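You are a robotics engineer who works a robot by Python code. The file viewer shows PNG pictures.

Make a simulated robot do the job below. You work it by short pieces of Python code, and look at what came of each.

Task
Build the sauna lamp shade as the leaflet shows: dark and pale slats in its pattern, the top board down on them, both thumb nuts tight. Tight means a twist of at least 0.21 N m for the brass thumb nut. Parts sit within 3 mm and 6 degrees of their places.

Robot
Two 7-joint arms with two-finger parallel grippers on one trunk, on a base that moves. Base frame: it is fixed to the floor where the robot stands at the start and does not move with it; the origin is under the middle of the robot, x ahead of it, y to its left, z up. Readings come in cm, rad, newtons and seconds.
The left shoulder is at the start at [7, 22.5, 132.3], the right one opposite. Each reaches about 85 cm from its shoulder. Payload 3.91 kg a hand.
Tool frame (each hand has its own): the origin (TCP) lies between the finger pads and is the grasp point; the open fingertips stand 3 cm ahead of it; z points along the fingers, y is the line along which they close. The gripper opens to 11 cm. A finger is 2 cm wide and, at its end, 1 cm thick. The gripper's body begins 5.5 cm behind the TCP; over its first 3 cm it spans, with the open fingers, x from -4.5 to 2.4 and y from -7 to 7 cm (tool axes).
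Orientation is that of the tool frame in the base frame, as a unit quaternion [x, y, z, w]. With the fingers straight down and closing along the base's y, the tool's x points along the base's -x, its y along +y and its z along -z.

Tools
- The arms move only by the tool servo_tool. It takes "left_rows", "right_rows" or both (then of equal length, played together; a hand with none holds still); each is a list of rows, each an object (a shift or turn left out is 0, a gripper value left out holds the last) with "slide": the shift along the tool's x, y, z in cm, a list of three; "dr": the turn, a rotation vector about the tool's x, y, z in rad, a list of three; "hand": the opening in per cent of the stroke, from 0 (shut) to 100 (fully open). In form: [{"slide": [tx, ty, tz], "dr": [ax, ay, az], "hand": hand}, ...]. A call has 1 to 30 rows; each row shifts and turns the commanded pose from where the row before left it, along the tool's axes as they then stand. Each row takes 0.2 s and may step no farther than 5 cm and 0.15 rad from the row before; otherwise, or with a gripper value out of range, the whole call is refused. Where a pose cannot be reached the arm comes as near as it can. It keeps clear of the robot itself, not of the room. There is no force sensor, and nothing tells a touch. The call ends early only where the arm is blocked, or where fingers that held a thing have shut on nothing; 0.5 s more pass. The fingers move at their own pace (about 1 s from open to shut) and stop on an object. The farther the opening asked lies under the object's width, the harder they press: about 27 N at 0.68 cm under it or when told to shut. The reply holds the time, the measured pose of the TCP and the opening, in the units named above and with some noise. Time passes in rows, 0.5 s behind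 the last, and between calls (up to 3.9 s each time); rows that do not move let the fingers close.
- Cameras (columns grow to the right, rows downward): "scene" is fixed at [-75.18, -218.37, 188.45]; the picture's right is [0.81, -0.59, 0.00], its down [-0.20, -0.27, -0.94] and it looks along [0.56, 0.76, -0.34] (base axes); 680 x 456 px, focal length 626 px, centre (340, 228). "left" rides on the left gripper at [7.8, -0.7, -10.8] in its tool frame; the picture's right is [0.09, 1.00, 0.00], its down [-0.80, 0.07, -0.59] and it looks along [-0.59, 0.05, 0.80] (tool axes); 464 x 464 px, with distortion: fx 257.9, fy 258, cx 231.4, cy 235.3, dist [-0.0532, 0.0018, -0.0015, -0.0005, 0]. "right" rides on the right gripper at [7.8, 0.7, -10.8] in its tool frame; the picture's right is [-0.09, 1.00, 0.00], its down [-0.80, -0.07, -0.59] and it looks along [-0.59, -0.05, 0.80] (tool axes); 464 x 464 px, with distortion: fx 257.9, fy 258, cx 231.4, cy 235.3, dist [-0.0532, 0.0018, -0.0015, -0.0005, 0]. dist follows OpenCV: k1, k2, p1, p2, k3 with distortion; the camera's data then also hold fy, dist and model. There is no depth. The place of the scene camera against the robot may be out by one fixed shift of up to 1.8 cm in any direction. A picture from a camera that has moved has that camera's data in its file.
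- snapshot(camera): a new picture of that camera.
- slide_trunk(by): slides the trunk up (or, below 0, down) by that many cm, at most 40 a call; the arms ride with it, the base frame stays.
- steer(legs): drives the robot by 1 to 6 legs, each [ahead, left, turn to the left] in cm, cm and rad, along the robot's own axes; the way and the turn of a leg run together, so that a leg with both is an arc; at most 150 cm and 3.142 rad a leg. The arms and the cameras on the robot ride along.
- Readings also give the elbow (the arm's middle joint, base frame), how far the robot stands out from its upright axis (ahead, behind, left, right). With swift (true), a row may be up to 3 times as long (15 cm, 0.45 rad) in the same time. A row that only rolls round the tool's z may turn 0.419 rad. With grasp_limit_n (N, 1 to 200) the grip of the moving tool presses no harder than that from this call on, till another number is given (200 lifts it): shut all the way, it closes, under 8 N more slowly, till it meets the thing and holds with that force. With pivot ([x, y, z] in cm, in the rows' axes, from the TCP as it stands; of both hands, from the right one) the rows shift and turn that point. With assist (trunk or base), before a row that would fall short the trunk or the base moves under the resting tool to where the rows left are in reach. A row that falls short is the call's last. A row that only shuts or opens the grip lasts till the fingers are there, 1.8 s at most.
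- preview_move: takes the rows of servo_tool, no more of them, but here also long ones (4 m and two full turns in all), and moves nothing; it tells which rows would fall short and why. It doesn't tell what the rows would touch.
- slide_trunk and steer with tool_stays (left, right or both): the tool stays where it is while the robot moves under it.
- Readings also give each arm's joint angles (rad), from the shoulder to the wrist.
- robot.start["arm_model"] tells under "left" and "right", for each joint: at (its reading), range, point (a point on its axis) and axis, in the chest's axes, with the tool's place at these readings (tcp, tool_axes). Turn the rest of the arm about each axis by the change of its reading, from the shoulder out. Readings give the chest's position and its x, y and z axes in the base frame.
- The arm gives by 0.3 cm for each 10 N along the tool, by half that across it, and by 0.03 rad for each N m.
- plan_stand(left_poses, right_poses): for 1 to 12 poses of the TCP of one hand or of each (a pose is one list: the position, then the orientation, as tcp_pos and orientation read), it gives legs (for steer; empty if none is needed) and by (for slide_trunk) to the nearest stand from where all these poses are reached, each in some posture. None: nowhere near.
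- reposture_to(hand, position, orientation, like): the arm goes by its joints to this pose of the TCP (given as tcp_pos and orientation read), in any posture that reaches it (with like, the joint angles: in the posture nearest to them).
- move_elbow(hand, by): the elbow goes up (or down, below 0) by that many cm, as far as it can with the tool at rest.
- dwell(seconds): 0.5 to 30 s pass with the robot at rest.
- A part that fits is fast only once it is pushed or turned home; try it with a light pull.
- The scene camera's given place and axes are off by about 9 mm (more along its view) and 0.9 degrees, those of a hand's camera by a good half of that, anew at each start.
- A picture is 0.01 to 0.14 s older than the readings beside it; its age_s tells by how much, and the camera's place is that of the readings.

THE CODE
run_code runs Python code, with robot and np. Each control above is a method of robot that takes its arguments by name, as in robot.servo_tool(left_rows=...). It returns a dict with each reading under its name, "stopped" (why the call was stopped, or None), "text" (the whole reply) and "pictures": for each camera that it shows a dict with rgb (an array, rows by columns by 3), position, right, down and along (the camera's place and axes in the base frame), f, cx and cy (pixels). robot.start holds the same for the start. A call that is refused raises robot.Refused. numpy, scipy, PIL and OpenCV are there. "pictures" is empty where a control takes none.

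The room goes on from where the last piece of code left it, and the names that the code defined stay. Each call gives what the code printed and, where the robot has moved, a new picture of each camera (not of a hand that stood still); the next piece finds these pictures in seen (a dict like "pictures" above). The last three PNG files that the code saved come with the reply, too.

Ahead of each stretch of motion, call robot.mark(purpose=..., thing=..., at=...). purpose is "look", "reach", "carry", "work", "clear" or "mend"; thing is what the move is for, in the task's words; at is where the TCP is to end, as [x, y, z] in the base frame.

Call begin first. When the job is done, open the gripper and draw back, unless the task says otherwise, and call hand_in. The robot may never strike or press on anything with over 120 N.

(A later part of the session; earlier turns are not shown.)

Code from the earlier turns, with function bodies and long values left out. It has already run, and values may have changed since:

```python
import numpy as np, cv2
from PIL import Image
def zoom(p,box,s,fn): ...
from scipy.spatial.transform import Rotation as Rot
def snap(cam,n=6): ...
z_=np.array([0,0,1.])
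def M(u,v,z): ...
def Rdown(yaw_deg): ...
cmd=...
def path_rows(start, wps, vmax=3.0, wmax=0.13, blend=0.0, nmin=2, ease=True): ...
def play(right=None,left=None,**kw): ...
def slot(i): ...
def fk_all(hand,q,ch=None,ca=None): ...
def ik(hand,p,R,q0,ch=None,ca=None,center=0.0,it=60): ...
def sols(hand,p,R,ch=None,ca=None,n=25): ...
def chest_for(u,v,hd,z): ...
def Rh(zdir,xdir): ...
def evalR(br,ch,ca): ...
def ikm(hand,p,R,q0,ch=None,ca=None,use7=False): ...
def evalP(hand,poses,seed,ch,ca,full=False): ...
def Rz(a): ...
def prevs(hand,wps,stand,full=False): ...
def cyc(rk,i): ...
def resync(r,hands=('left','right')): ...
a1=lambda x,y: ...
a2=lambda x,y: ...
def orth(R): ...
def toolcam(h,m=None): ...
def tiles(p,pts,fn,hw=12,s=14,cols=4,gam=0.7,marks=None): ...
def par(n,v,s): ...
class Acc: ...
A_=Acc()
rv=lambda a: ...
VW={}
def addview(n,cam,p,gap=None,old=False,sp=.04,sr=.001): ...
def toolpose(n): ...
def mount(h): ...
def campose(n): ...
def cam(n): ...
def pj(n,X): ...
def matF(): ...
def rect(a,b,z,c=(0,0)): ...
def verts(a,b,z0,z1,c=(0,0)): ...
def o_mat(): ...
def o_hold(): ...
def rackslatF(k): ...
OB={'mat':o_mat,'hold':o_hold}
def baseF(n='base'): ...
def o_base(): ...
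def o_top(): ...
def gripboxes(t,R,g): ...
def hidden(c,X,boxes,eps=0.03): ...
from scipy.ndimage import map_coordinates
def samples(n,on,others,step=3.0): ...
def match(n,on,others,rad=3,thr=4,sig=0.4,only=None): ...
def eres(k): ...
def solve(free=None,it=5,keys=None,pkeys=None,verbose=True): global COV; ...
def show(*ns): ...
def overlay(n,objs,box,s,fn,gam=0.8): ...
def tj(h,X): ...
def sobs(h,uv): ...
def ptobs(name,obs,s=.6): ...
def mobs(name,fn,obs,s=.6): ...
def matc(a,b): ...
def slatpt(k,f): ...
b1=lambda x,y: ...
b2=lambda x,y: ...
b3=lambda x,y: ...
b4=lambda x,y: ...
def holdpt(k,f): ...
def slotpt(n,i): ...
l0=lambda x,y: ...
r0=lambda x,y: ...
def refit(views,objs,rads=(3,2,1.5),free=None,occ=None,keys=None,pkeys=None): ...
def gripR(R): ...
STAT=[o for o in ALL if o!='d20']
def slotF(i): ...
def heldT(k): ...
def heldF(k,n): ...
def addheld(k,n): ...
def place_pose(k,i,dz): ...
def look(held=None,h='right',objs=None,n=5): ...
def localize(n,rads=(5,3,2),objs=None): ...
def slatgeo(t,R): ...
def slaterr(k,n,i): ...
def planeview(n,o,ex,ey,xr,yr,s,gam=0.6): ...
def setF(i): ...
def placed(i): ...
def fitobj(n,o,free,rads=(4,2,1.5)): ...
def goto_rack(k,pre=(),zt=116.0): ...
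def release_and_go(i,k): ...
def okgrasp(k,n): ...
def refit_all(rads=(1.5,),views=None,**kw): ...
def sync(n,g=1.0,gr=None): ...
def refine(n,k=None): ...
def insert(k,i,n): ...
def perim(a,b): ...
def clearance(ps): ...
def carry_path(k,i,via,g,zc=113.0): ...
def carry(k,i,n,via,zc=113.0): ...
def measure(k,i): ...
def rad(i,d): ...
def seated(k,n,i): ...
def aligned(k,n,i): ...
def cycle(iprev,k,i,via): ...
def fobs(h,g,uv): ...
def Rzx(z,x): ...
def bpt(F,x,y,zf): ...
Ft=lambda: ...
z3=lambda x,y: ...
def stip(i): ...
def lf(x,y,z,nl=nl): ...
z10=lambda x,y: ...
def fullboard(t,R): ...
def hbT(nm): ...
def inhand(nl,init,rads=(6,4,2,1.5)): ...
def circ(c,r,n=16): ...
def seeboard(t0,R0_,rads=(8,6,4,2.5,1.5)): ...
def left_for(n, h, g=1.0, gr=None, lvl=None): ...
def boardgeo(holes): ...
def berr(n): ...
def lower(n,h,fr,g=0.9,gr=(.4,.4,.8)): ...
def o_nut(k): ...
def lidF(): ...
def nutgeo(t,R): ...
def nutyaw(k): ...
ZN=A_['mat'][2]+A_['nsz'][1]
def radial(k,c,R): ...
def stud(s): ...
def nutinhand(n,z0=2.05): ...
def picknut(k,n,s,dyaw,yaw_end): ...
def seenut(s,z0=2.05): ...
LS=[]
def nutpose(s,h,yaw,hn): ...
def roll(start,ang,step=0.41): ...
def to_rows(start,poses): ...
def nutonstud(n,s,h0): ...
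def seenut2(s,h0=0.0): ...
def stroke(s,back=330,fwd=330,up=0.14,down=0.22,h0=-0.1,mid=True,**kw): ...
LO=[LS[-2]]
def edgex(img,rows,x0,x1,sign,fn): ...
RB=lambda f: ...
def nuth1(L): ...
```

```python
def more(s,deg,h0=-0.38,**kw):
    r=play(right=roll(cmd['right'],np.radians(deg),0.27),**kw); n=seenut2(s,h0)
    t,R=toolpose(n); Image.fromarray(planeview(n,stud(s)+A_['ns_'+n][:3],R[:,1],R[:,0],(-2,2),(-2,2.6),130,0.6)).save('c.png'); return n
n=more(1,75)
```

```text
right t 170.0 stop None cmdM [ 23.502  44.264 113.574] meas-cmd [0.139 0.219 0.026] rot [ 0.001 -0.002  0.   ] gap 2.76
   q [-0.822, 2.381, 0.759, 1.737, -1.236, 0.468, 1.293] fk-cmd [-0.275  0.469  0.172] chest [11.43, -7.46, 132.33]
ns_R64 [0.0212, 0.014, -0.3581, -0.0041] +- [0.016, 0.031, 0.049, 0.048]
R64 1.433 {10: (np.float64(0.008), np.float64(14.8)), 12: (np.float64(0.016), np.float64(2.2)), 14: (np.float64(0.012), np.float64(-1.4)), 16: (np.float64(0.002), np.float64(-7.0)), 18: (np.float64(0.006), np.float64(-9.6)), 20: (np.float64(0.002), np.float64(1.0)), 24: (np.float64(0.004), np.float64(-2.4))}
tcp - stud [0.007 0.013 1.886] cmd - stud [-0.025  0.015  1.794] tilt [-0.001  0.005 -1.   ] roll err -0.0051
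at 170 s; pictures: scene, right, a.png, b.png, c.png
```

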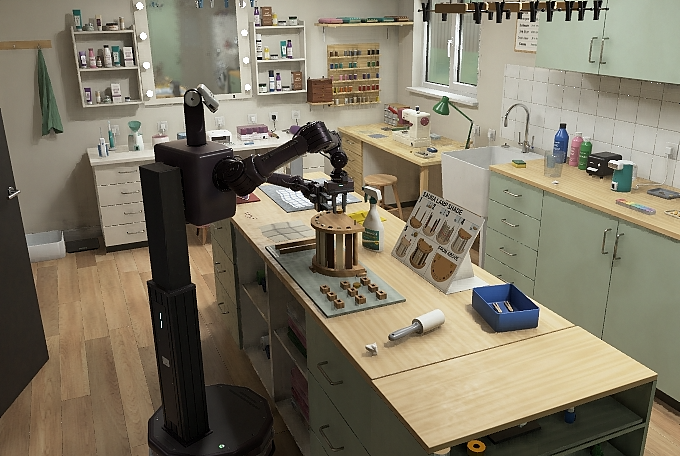

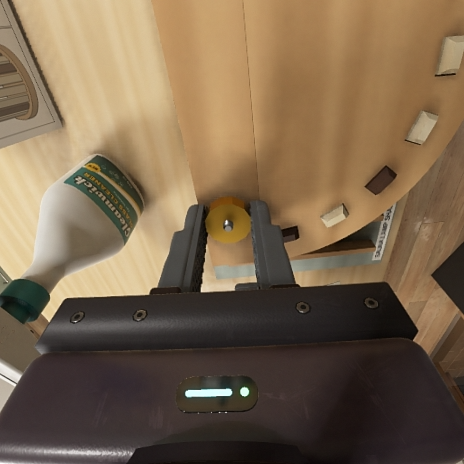

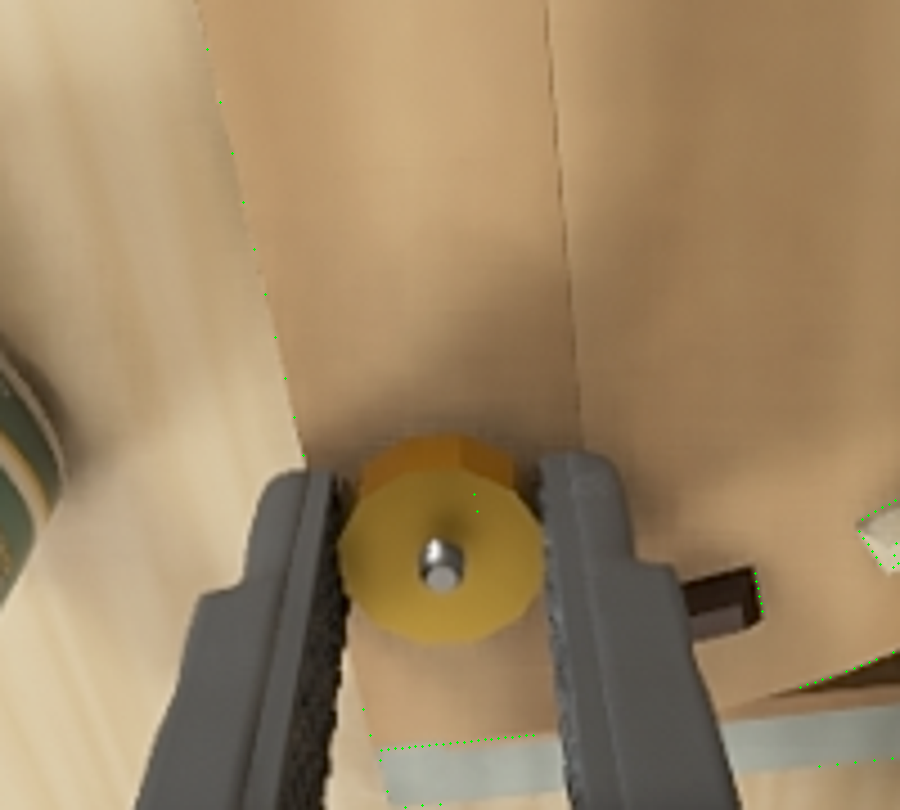

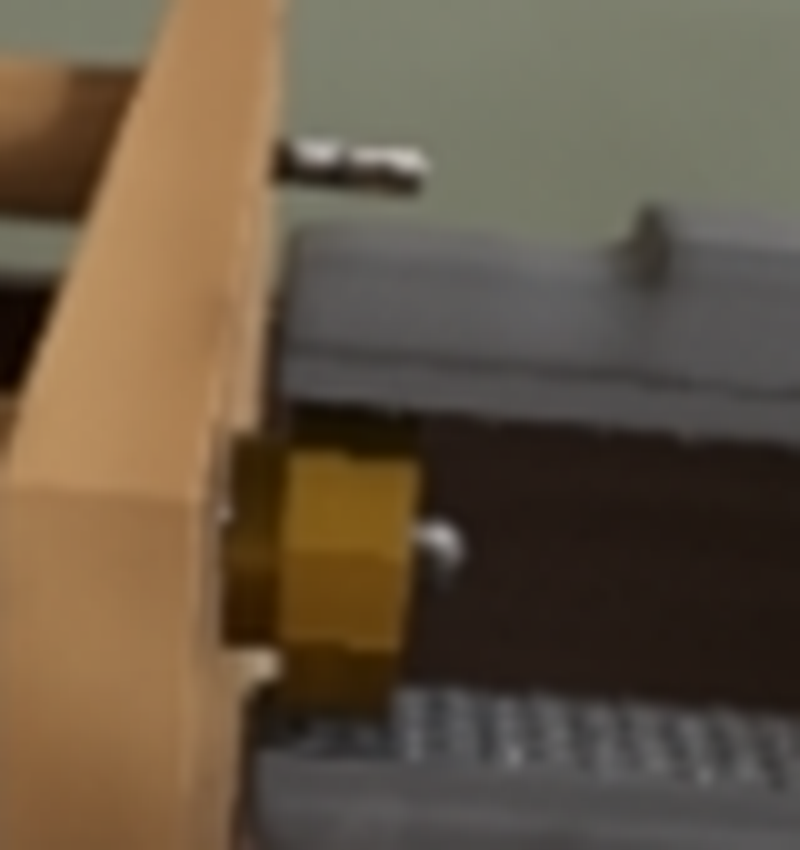

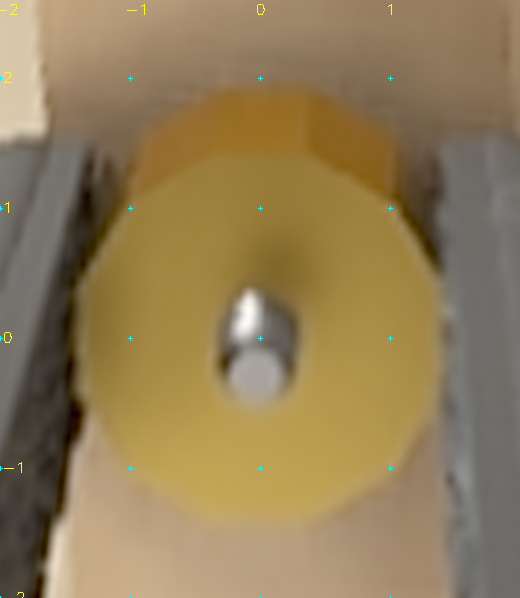

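```python
n=more(1,75)
```

```text
right t 171.5 stop None cmdM [ 23.502  44.264 113.574] meas-cmd [ 0.189  0.086 -0.054] rot [-0.002 -0.006 -0.002] gap 2.76
   q [-0.833, 2.37, 0.78, 1.737, -1.255, 0.454, 2.597] fk-cmd [-0.169  0.184  0.169] chest [11.51, -7.68, 132.33]
ns_R65 [0.0102, 0.0066, -0.3311, -0.0031] +- [0.028, 0.012, 0.043, 0.036]
R65 1.433 {10: (np.float64(0.001), np.float64(-5.8)), 12: (np.float64(0.01), np.float64(1.5)), 14: (np.float64(0.009), np.float64(-0.9)), 16: (np.float64(0.003), np.float64(-7.6)), 18: (np.float64(0.006), np.float64(9.2)), 20: (np.float64(0.009), np.float64(-0.2)), 24: (np.float64(0.007), np.float64(6.9))}
tcp - stud [0.026 0.015 1.865] cmd - stud [-0.025  0.015  1.794] tilt [ 0.004  0.004 -1.   ] roll err -0.0054
at 171 s; pictures: scene, right, a.png, b.png, c.png
```

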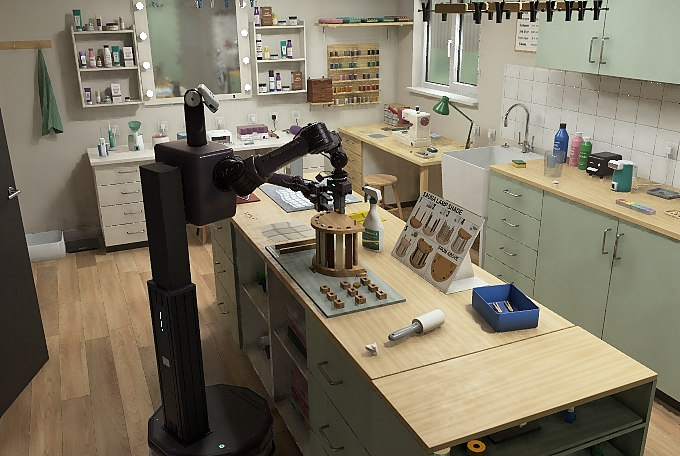

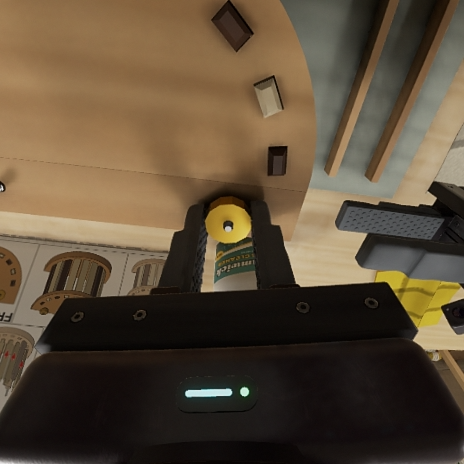

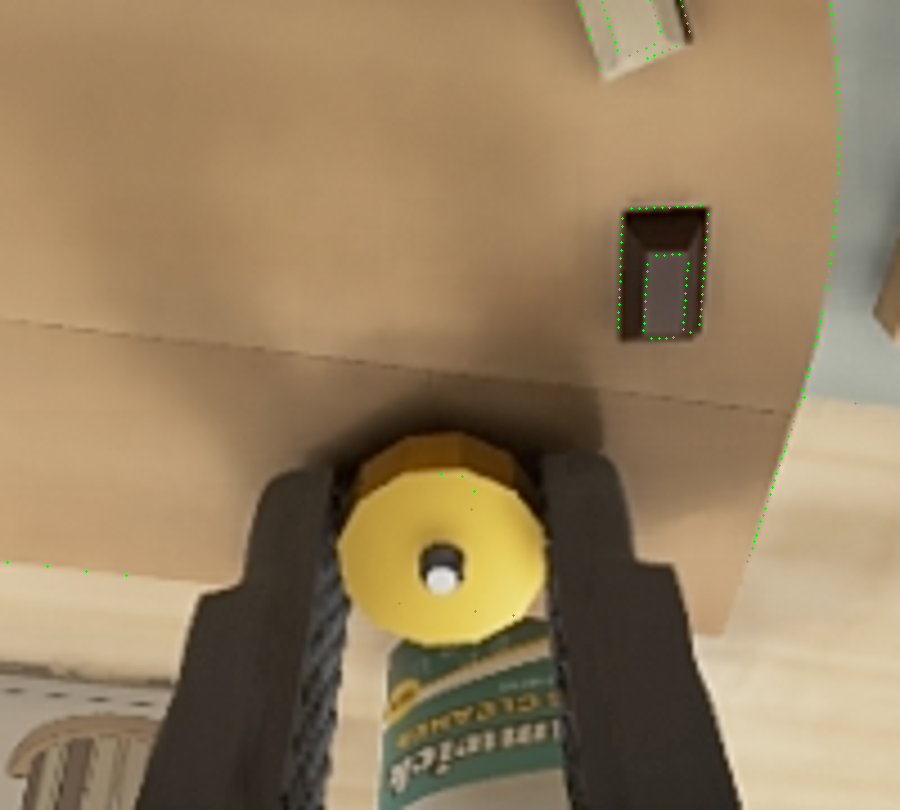

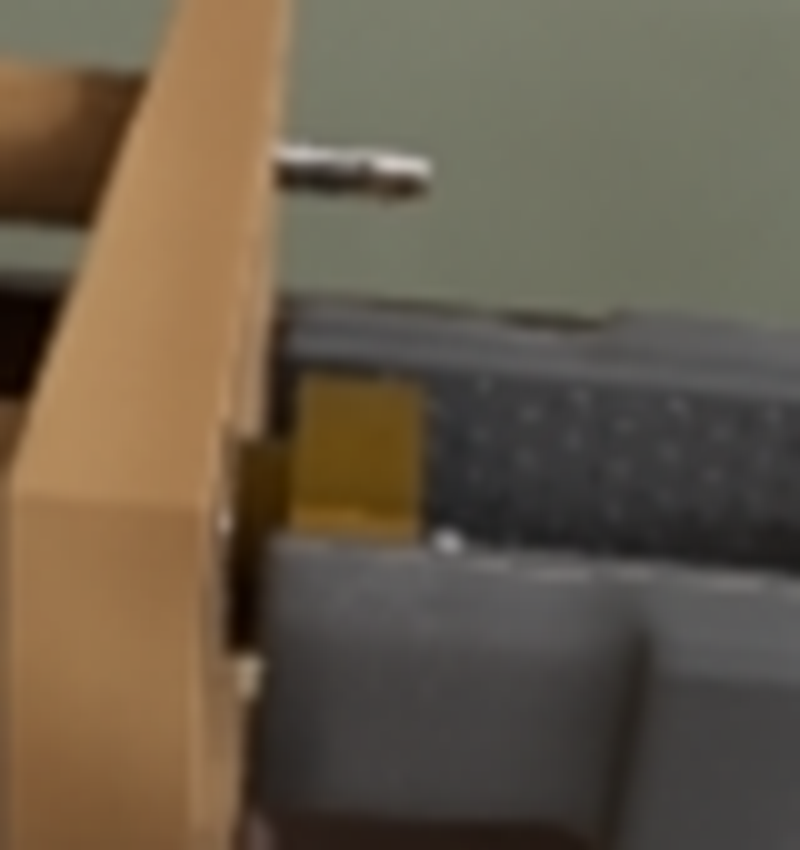

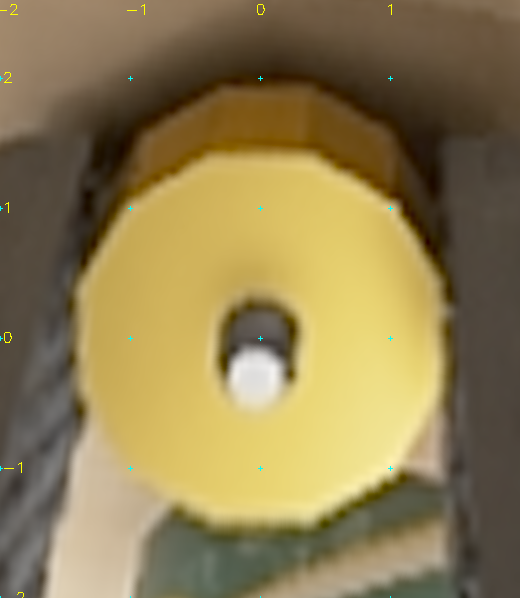

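```python
print(round(nuth1(LS[-1]),3))
n=stroke(1,back=300,fwd=75,up=0.14,down=0.1,h0=-0.36,step=0.24)
t,R=toolpose(n); Image.fromarray(planeview(n,stud(1)+A_['ns_'+n][:3],R[:,1],R[:,0],(-2,2),(-2,2.6),130,0.6)).save('c.png')
```

```text
2.434
right t 175.4 stop None cmdM [ 23.502  44.264 113.714] meas-cmd [ 0.239 -0.097 -0.004] rot [-0.005 -0.004 -0.001] gap 3.85
   q [-0.717, 2.457, 0.6, 1.768, -1.101, 0.534, -2.578] fk-cmd [-0.232  0.215  0.406] chest [11.4, -7.64, 132.43]
right t 177.8 stop None cmdM [ 23.502  44.264 113.614] meas-cmd [0.181 0.074 0.136] rot [-0.002 -0.001  0.003] gap 2.74
   q [-0.824, 2.381, 0.768, 1.735, -1.253, 0.464, -1.326] fk-cmd [-0.288  0.176  0.311] chest [11.38, -7.64, 132.32]
ns_R66 [-0.0217, -0.037, -0.5111, -0.0051] +- [0.024, 0.022, 0.046, 0.04]
R66 1.45 {10: (np.float64(0.016), np.float64(4.8)), 12: (np.float64(0.014), np.float64(-2.1)), 14: (np.float64(0.014), np.float64(-7.6)), 16: (np.float64(0.016), np.float64(5.1)), 18: (np.float64(0.006), np.float64(-5.1)), 20: (np.float64(0.003), np.float64(6.5)), 24: (np.float64(0.011), np.float64(6.3))}
tcp - stud [-0.017 -0.061  1.847] cmd - stud [-0.025  0.015  1.834] tilt [ 0.003 -0.005 -1.   ] roll err -0.0122
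at 178 s; pictures: scene, right, a.png, b.png, c.png
```

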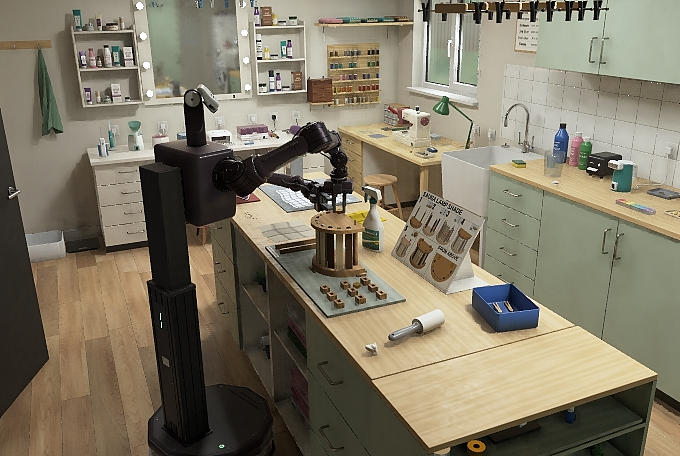

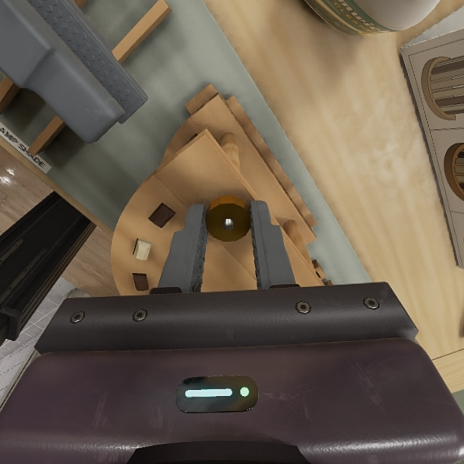

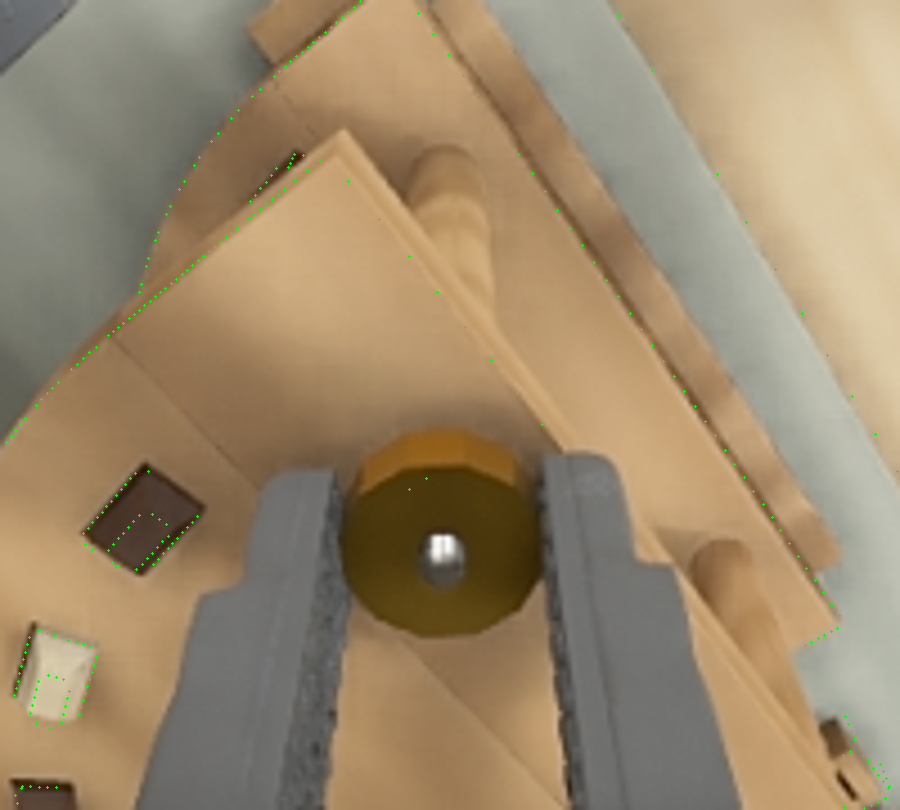

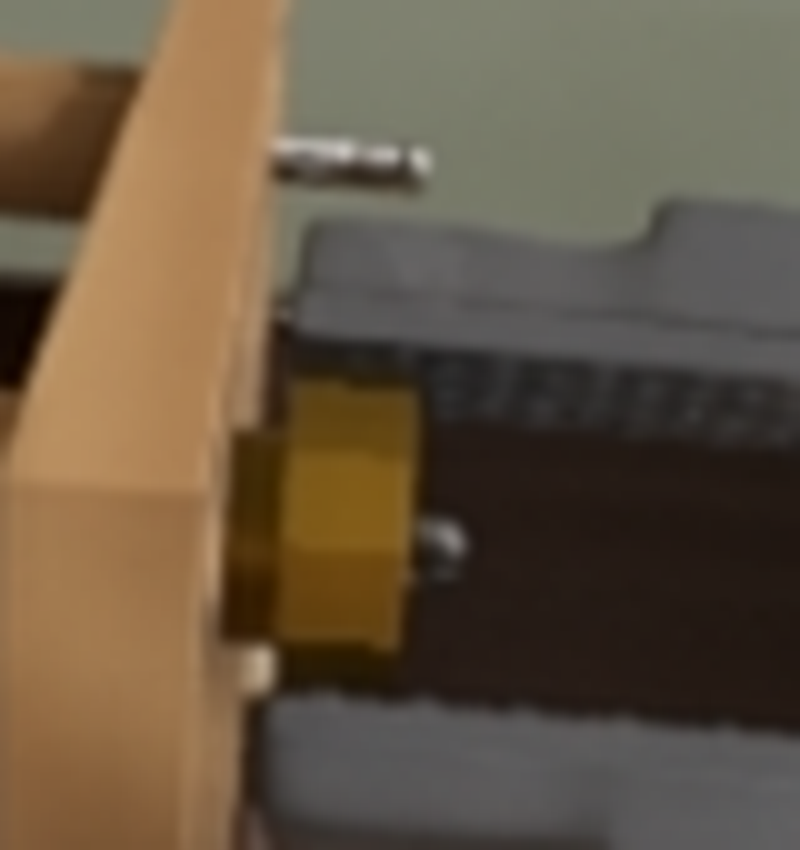

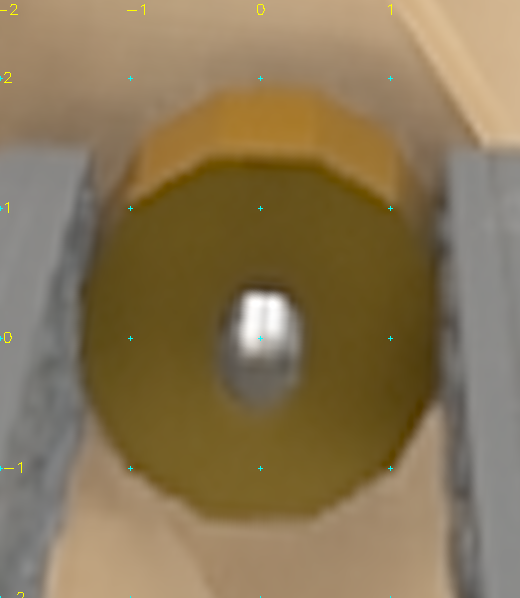

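```python
def nuthL(L,rows):
    return (edgex(L,rows,232,240,-1,RB)-0.5*(edgex(L,range(95,107),218,228,-1,RB)+edgex(L,range(160,175),191,200,1,RB)))*0.087
print([round(nuthL(L,range(142,147)),3) for L in LS[-3:]])
n=more(1,75,h0=-0.45); print(round(nuthL(LS[-1],range(133,136)),3),round(nuthL(LS[-5],range(133,136)),3))
```

```text
[np.float64(2.446), np.float64(2.419), np.float64(2.403)]
right t 179.1 stop None cmdM [ 23.502  44.264 113.614] meas-cmd [0.198 0.088 0.026] rot [-0.002 -0.001  0.003] gap 2.74
   q [-0.831, 2.375, 0.778, 1.733, -1.258, 0.463, -0.019] fk-cmd [-0.281  0.272  0.32 ] chest [11.43, -7.59, 132.37]
ns_R67 [-0.0043, 0.0127, -0.4584, 0.0013] +- [0.026, 0.02, 0.048, 0.041]
R67 1.448 {10: (np.float64(0.013), np.float64(-1.4)), 12: (np.float64(0.007), np.float64(1.0)), 14: (np.float64(0.004), np.float64(-4.6)), 16: (np.float64(0.006), np.float64(4.4)), 18: (np.float64(0.002), np.float64(-6.2)), 20: (np.float64(0.004), np.float64(-1.0)), 24: (np.float64(0.005), np.float64(4.0))}
tcp - stud [-0.006  0.002  1.928] cmd - stud [-0.025  0.015  1.834] tilt [-0.003 -0.002 -1.   ] roll err -0.0106
2.429 2.494
at 179 s; pictures: scene, right, a.png, b.png, c.png
```

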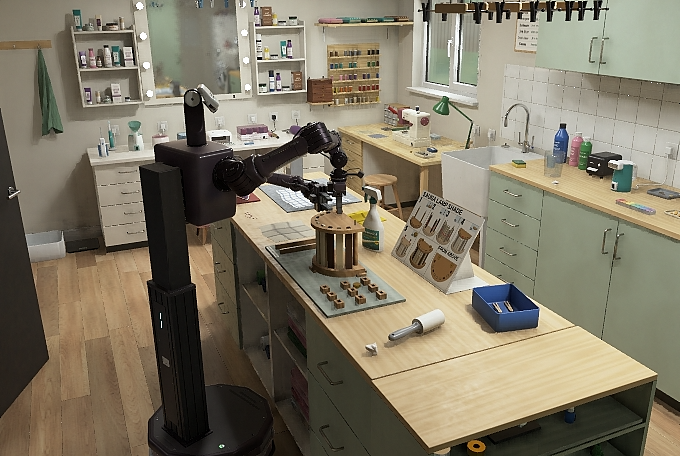

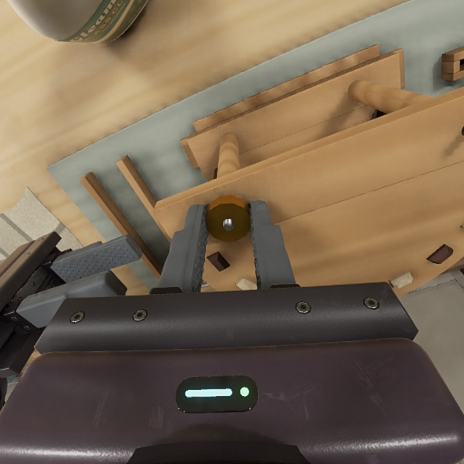

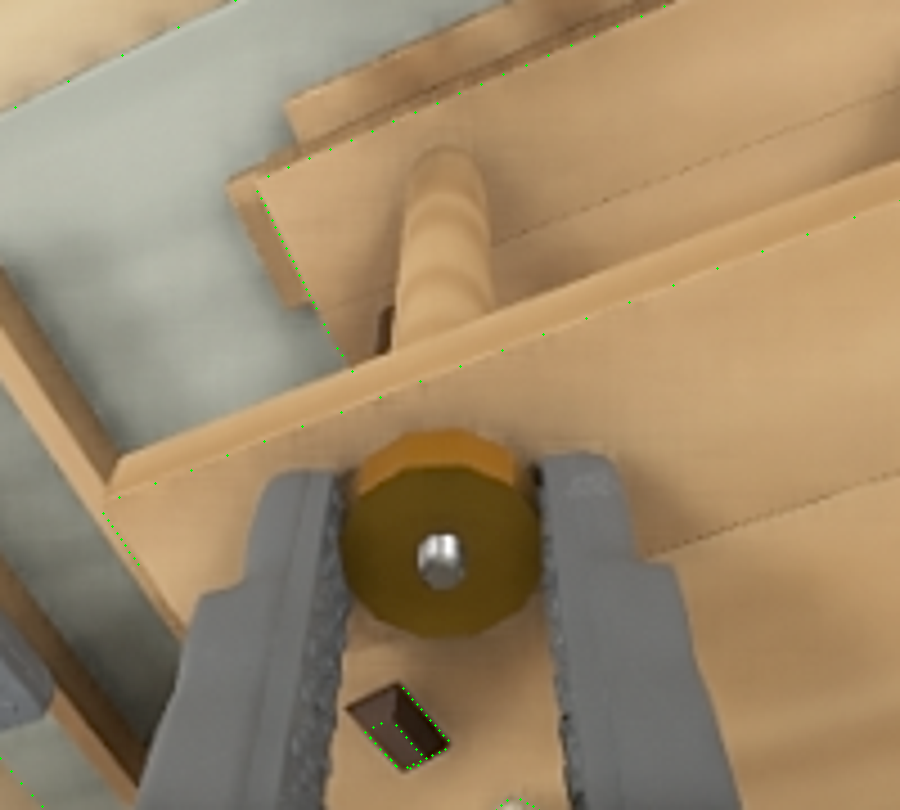

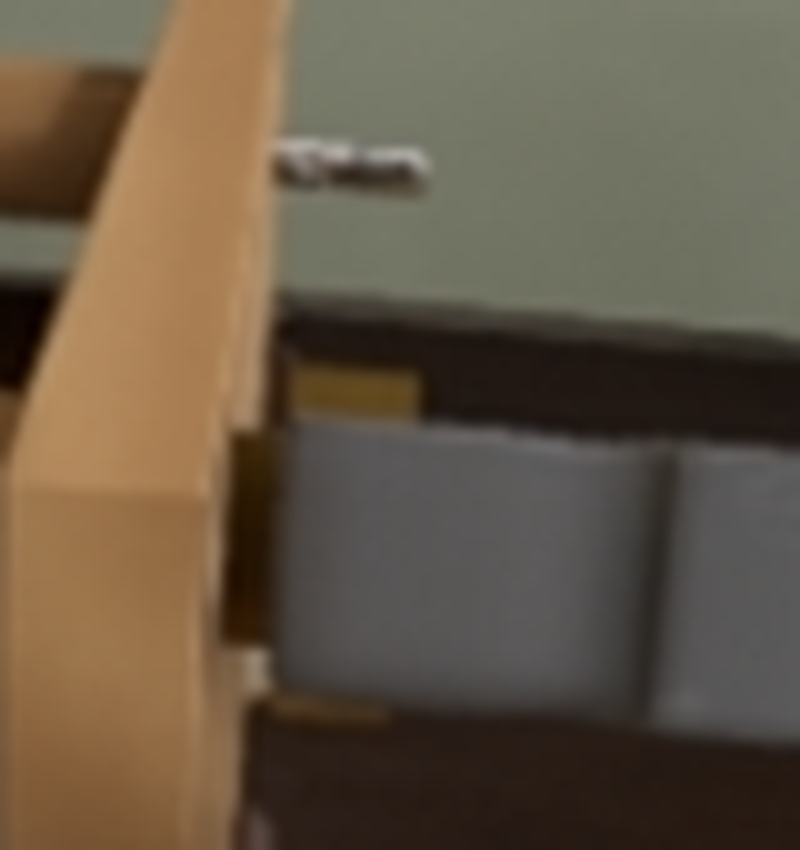

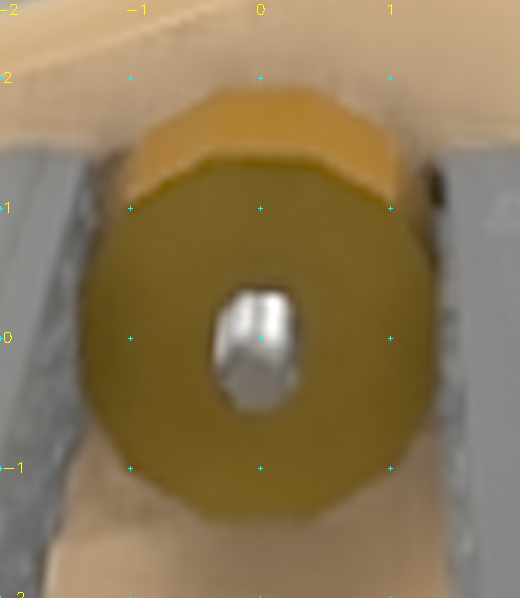

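```python
n=more(1,75,h0=-0.45); print(round(nuthL(LS[-1],range(142,147)),3))
```

```text
right t 180.7 stop None cmdM [ 23.502  44.264 113.614] meas-cmd [ 0.198 -0.004  0.026] rot [ 0.     0.003 -0.004] gap 2.84
   q [-0.836, 2.374, 0.782, 1.735, -1.258, 0.454, 1.286] fk-cmd [-0.224  0.203  0.293] chest [11.46, -7.7, 132.52]
ns_R68 [0.0071, -0.0052, -0.3671, -0.1084] +- [0.016, 0.031, 0.051, 0.041]
R68 1.428 {10: (np.float64(0.009), np.float64(13.7)), 12: (np.float64(0.016), np.float64(-13.7)), 14: (np.float64(0.003), np.float64(-2.9)), 16: (np.float64(0.008), np.float64(6.7)), 18: (np.float64(0.01), np.float64(-5.1)), 20: (np.float64(0.006), np.float64(3.0)), 24: (np.float64(0.007), np.float64(-6.1))}
tcp - stud [-0.003 -0.111  1.865] cmd - stud [-0.025  0.015  1.834] tilt [-0.002 -0.001 -1.   ] roll err -0.005
2.385
at 181 s; pictures: scene, right, a.png, b.png, c.png
```

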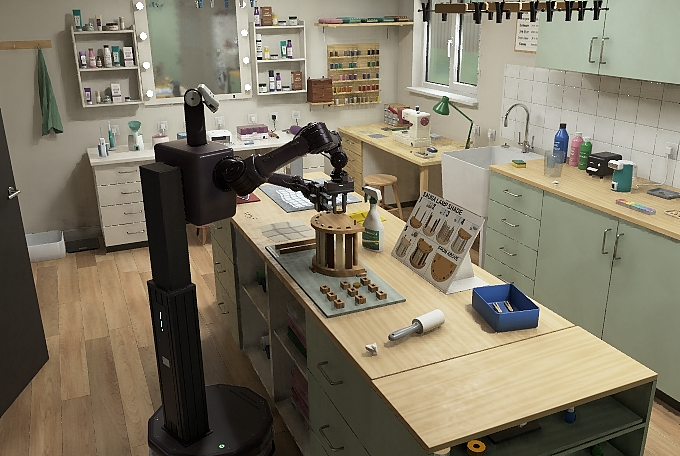

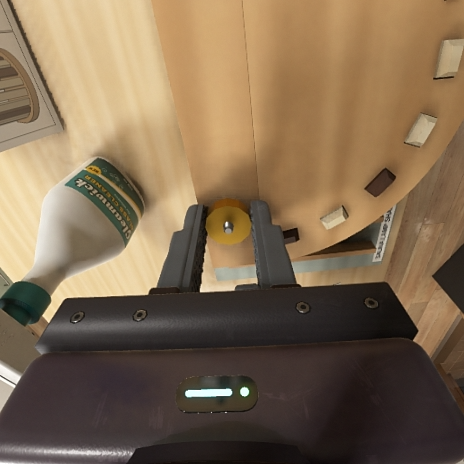

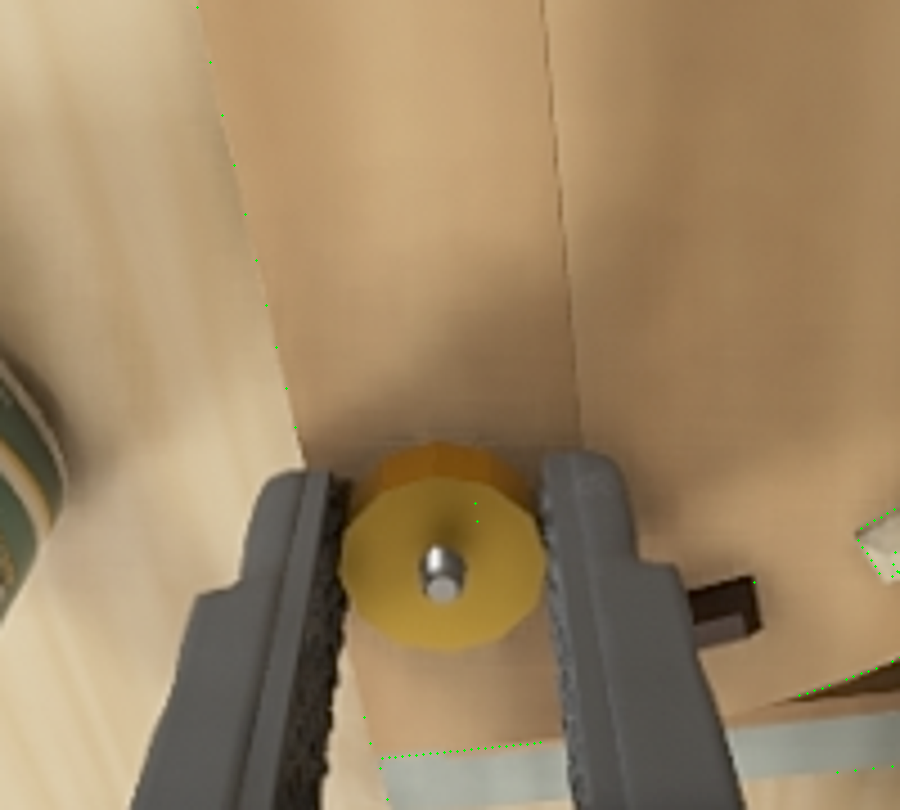

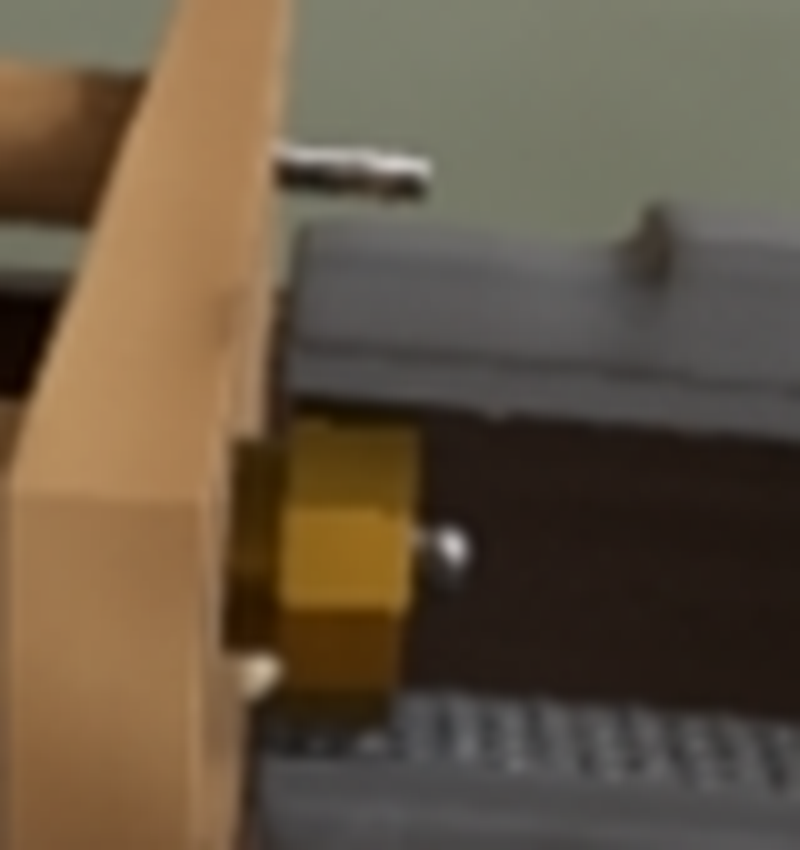

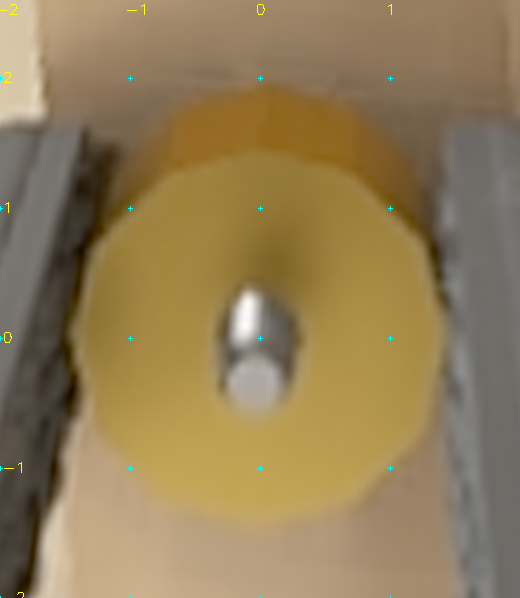

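```python
p0,R,_=cmd['right']
r=play(right=roll(cmd['right'],np.radians(24),0.11),grasp_limit_n=200); n=seenut2(1,-0.42); NT1=n
t,R=toolpose(n); Image.fromarray(planeview(n,stud(1)+A_['ns_'+n][:3],R[:,1],R[:,0],(-2,2),(-2,2.6),130,0.6)).save('c.png')
```

```text
right t 181.9 stop None cmdM [ 23.502  44.264 113.614] meas-cmd [0.19  0.035 0.026] rot [-0.002  0.004 -0.012] gap 2.79
   q [-0.831, 2.384, 0.766, 1.731, -1.25, 0.466, 1.696] fk-cmd [-0.323  0.154  0.139] chest [11.37, -7.65, 132.45]
ns_R69 [0.0331, -0.0163, -0.3915, -0.0632] +- [0.022, 0.025, 0.05, 0.045]
R69 1.447 {10: (np.float64(0.017), np.float64(9.0)), 12: (np.float64(0.017), np.float64(-4.6)), 14: (np.float64(0.004), np.float64(1.5)), 16: (np.float64(0.02), np.float64(-6.5)), 18: (np.float64(0.014), np.float64(8.0)), 20: (np.float64(0.019), np.float64(-0.7)), 24: (np.float64(0.006), np.float64(-5.1))}
tcp - stud [-0.017 -0.092  1.889] cmd - stud [-0.025  0.015  1.834] tilt [-0.003 -0.002 -1.   ] roll err -0.0252
at 182 s; pictures: scene, right, a.png, b.png, c.png
```

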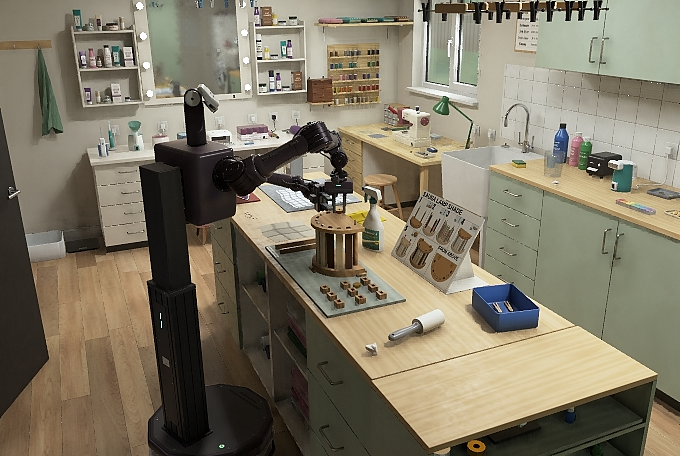

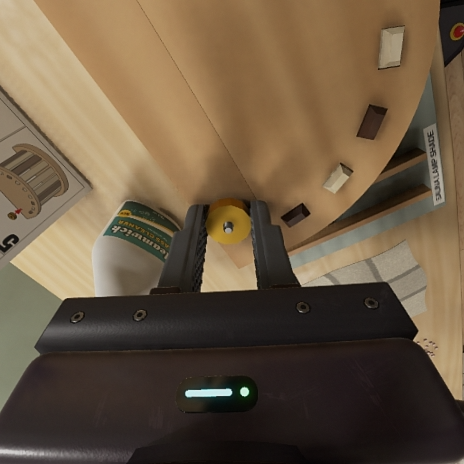

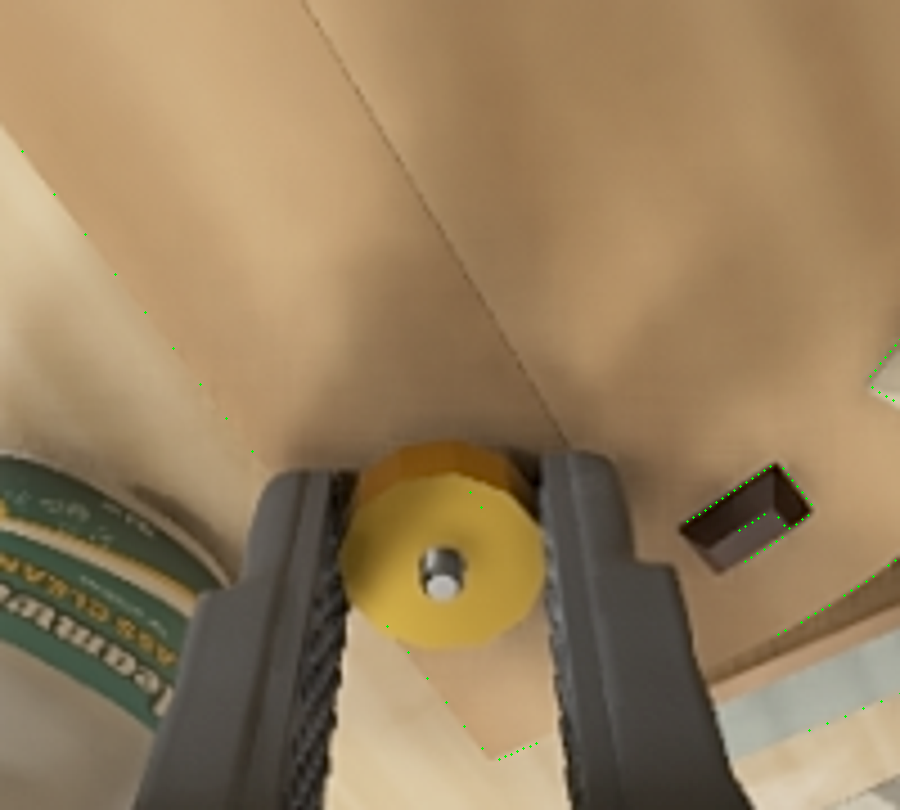

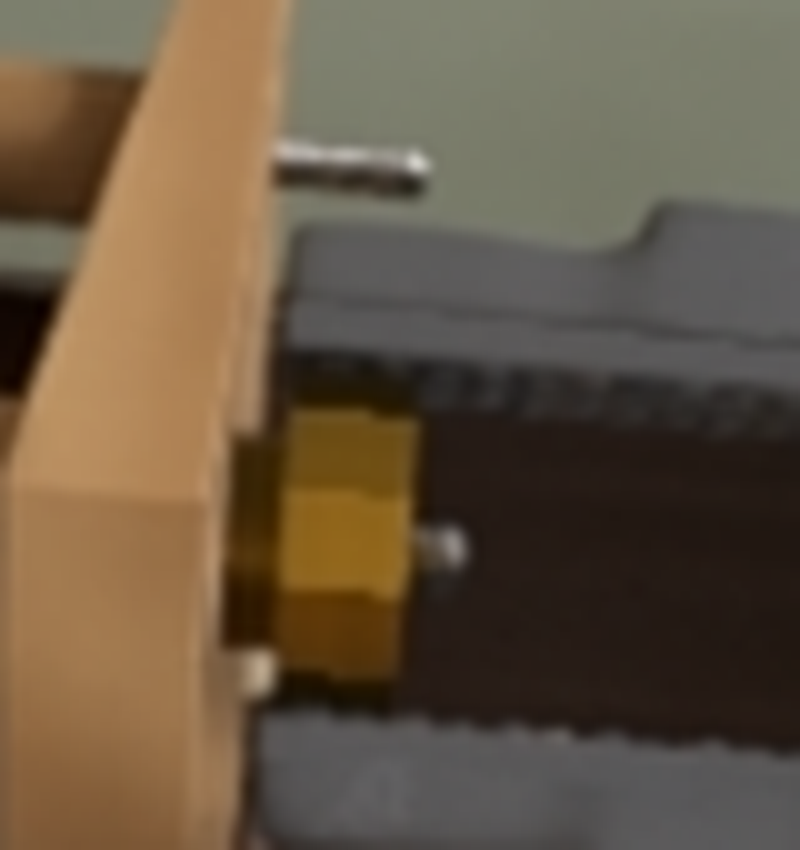

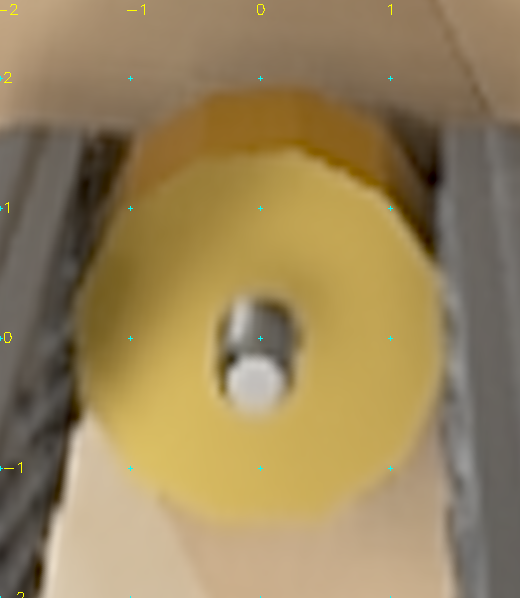

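```python
p0,R,_=cmd['right']
robot.mark(purpose='clear',thing='brass thumb nut',at=(p0+z_*4).tolist())
r=play(right=[(p0,R,35.)]); n=seenut2(1,-0.42)
print('spring back',Rot.from_matrix(toolpose(NT1)[1].T@toolpose(n)[1]).as_rotvec())
ga=M(*A_['n_a'],ZN+2.05); Rn=Rdown(342)
ps=path_rows(cmd['right'],[(p0+z_*3.6,R),(np.r_[ga[:2],116.5],Rn,38),(ga+z_*2.1,Rn,38)],vmax=3.6,wmax=0.145,blend=2)
tx=robot.preview_move(right_rows=to_rows(cmd['right'],ps+[(ga,Rn,38)]))['text'];print(len(ps),tx)
for y in (334.7,342,347.7):
    Q=Rdown(y); t,Rm=matF(); d=[]
    for sg in (1,-1):
        X=(perim(2.0,1.0)+[0.12,sg*(2.0+.5),0])@Q.T+ga
        d.append(min(np.linalg.norm(np.maximum(np.abs((X-c)@Rr)[:,:2]-hs[:2],0),axis=1).min() for c,Rr,hs in OB['hold']()[1]))
    print(y,d)
if tx.startswith('every'):
    robot.mark(purpose='reach',thing='brass thumb nut',at=ga.tolist())
    r=play(right=ps); n=look(objs=STAT+['na']); localize(n); t,R=toolpose(n); print('nut in tool',R.T@(M(*A_['n_a'],ZN)-t))
    overlay(n,VW[n]['objs'],(80,40,400,300),4,'c.png'); radial(n,M(*A_['n_a'],ZN),R)
```

```text
right t 182.6 stop None cmdM [ 23.502  44.264 113.614] meas-cmd [ 0.359  0.103 -0.064] rot [0.001 0.003 0.001] gap 3.84
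   q [-0.829, 2.379, 0.768, 1.733, -1.248, 0.461, 1.707] fk-cmd [-0.154  0.07   0.195] chest [11.44, -7.76, 132.46]
ns_R70 [0.03, 0.0071, -0.4049, -0.0893] +- [0.018, 0.019, 0.041, 0.032]
R70 1.434 {10: (np.float64(0.012), np.float64(7.4)), 12: (np.float64(0.014), np.float64(-6.0)), 14: (np.float64(0.009), np.float64(10.5)), 16: (np.float64(0.005), np.float64(-6.5)), 18: (np.float64(0.004), np.float64(-4.6)), 20: (np.float64(0.005), np.float64(-2.2)), 24: (np.float64(0.009), np.float64(2.1))}
tcp - stud [ 0.133 -0.109  1.864] cmd - stud [-0.025  0.015  1.834] tilt [-0.001  0.001 -1.   ] roll err -0.0036
spring back [-0.    -0.004  0.022]
22 every row is in reach
334.7 [np.float64(1.0757960742203063), np.float64(1.1561014230401356)]
342 [np.float64(1.356930546071078), np.float64(1.5112478705343755)]
347.7 [np.float64(1.6283141007175268), np.float64(1.5716595409932241)]
right t 187.5 stop None cmdM [17.418 15.396 96.521] meas-cmd [ 0.348 -0.031  0.009] rot [0.    0.002 0.001] gap 4.16
   q [-0.148, 1.862, -0.461, 1.772, -0.913, 0.166, -0.878] fk-cmd [-0.199  0.129  0.098] chest [11.3, -7.88, 132.33]
nut in tool [-0.185 -0.084  4.079]
R71 1.416 {10: (np.float64(0.006), np.float64(-12.9)), 12: (np.float64(0.018), np.float64(5.2)), 14: (np.float64(0.007), np.float64(7.0)), 16: (np.float64(0.002), np.float64(9.6)), 18: (np.float64(0.005), np.float64(-8.3)), 20: (np.float64(0.007), np.float64(-3.4)), 24: (np.float64(0.003), np.float64(5.5))}
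at 187 s; pictures: scene, right, a.png, b.png, c.png
```

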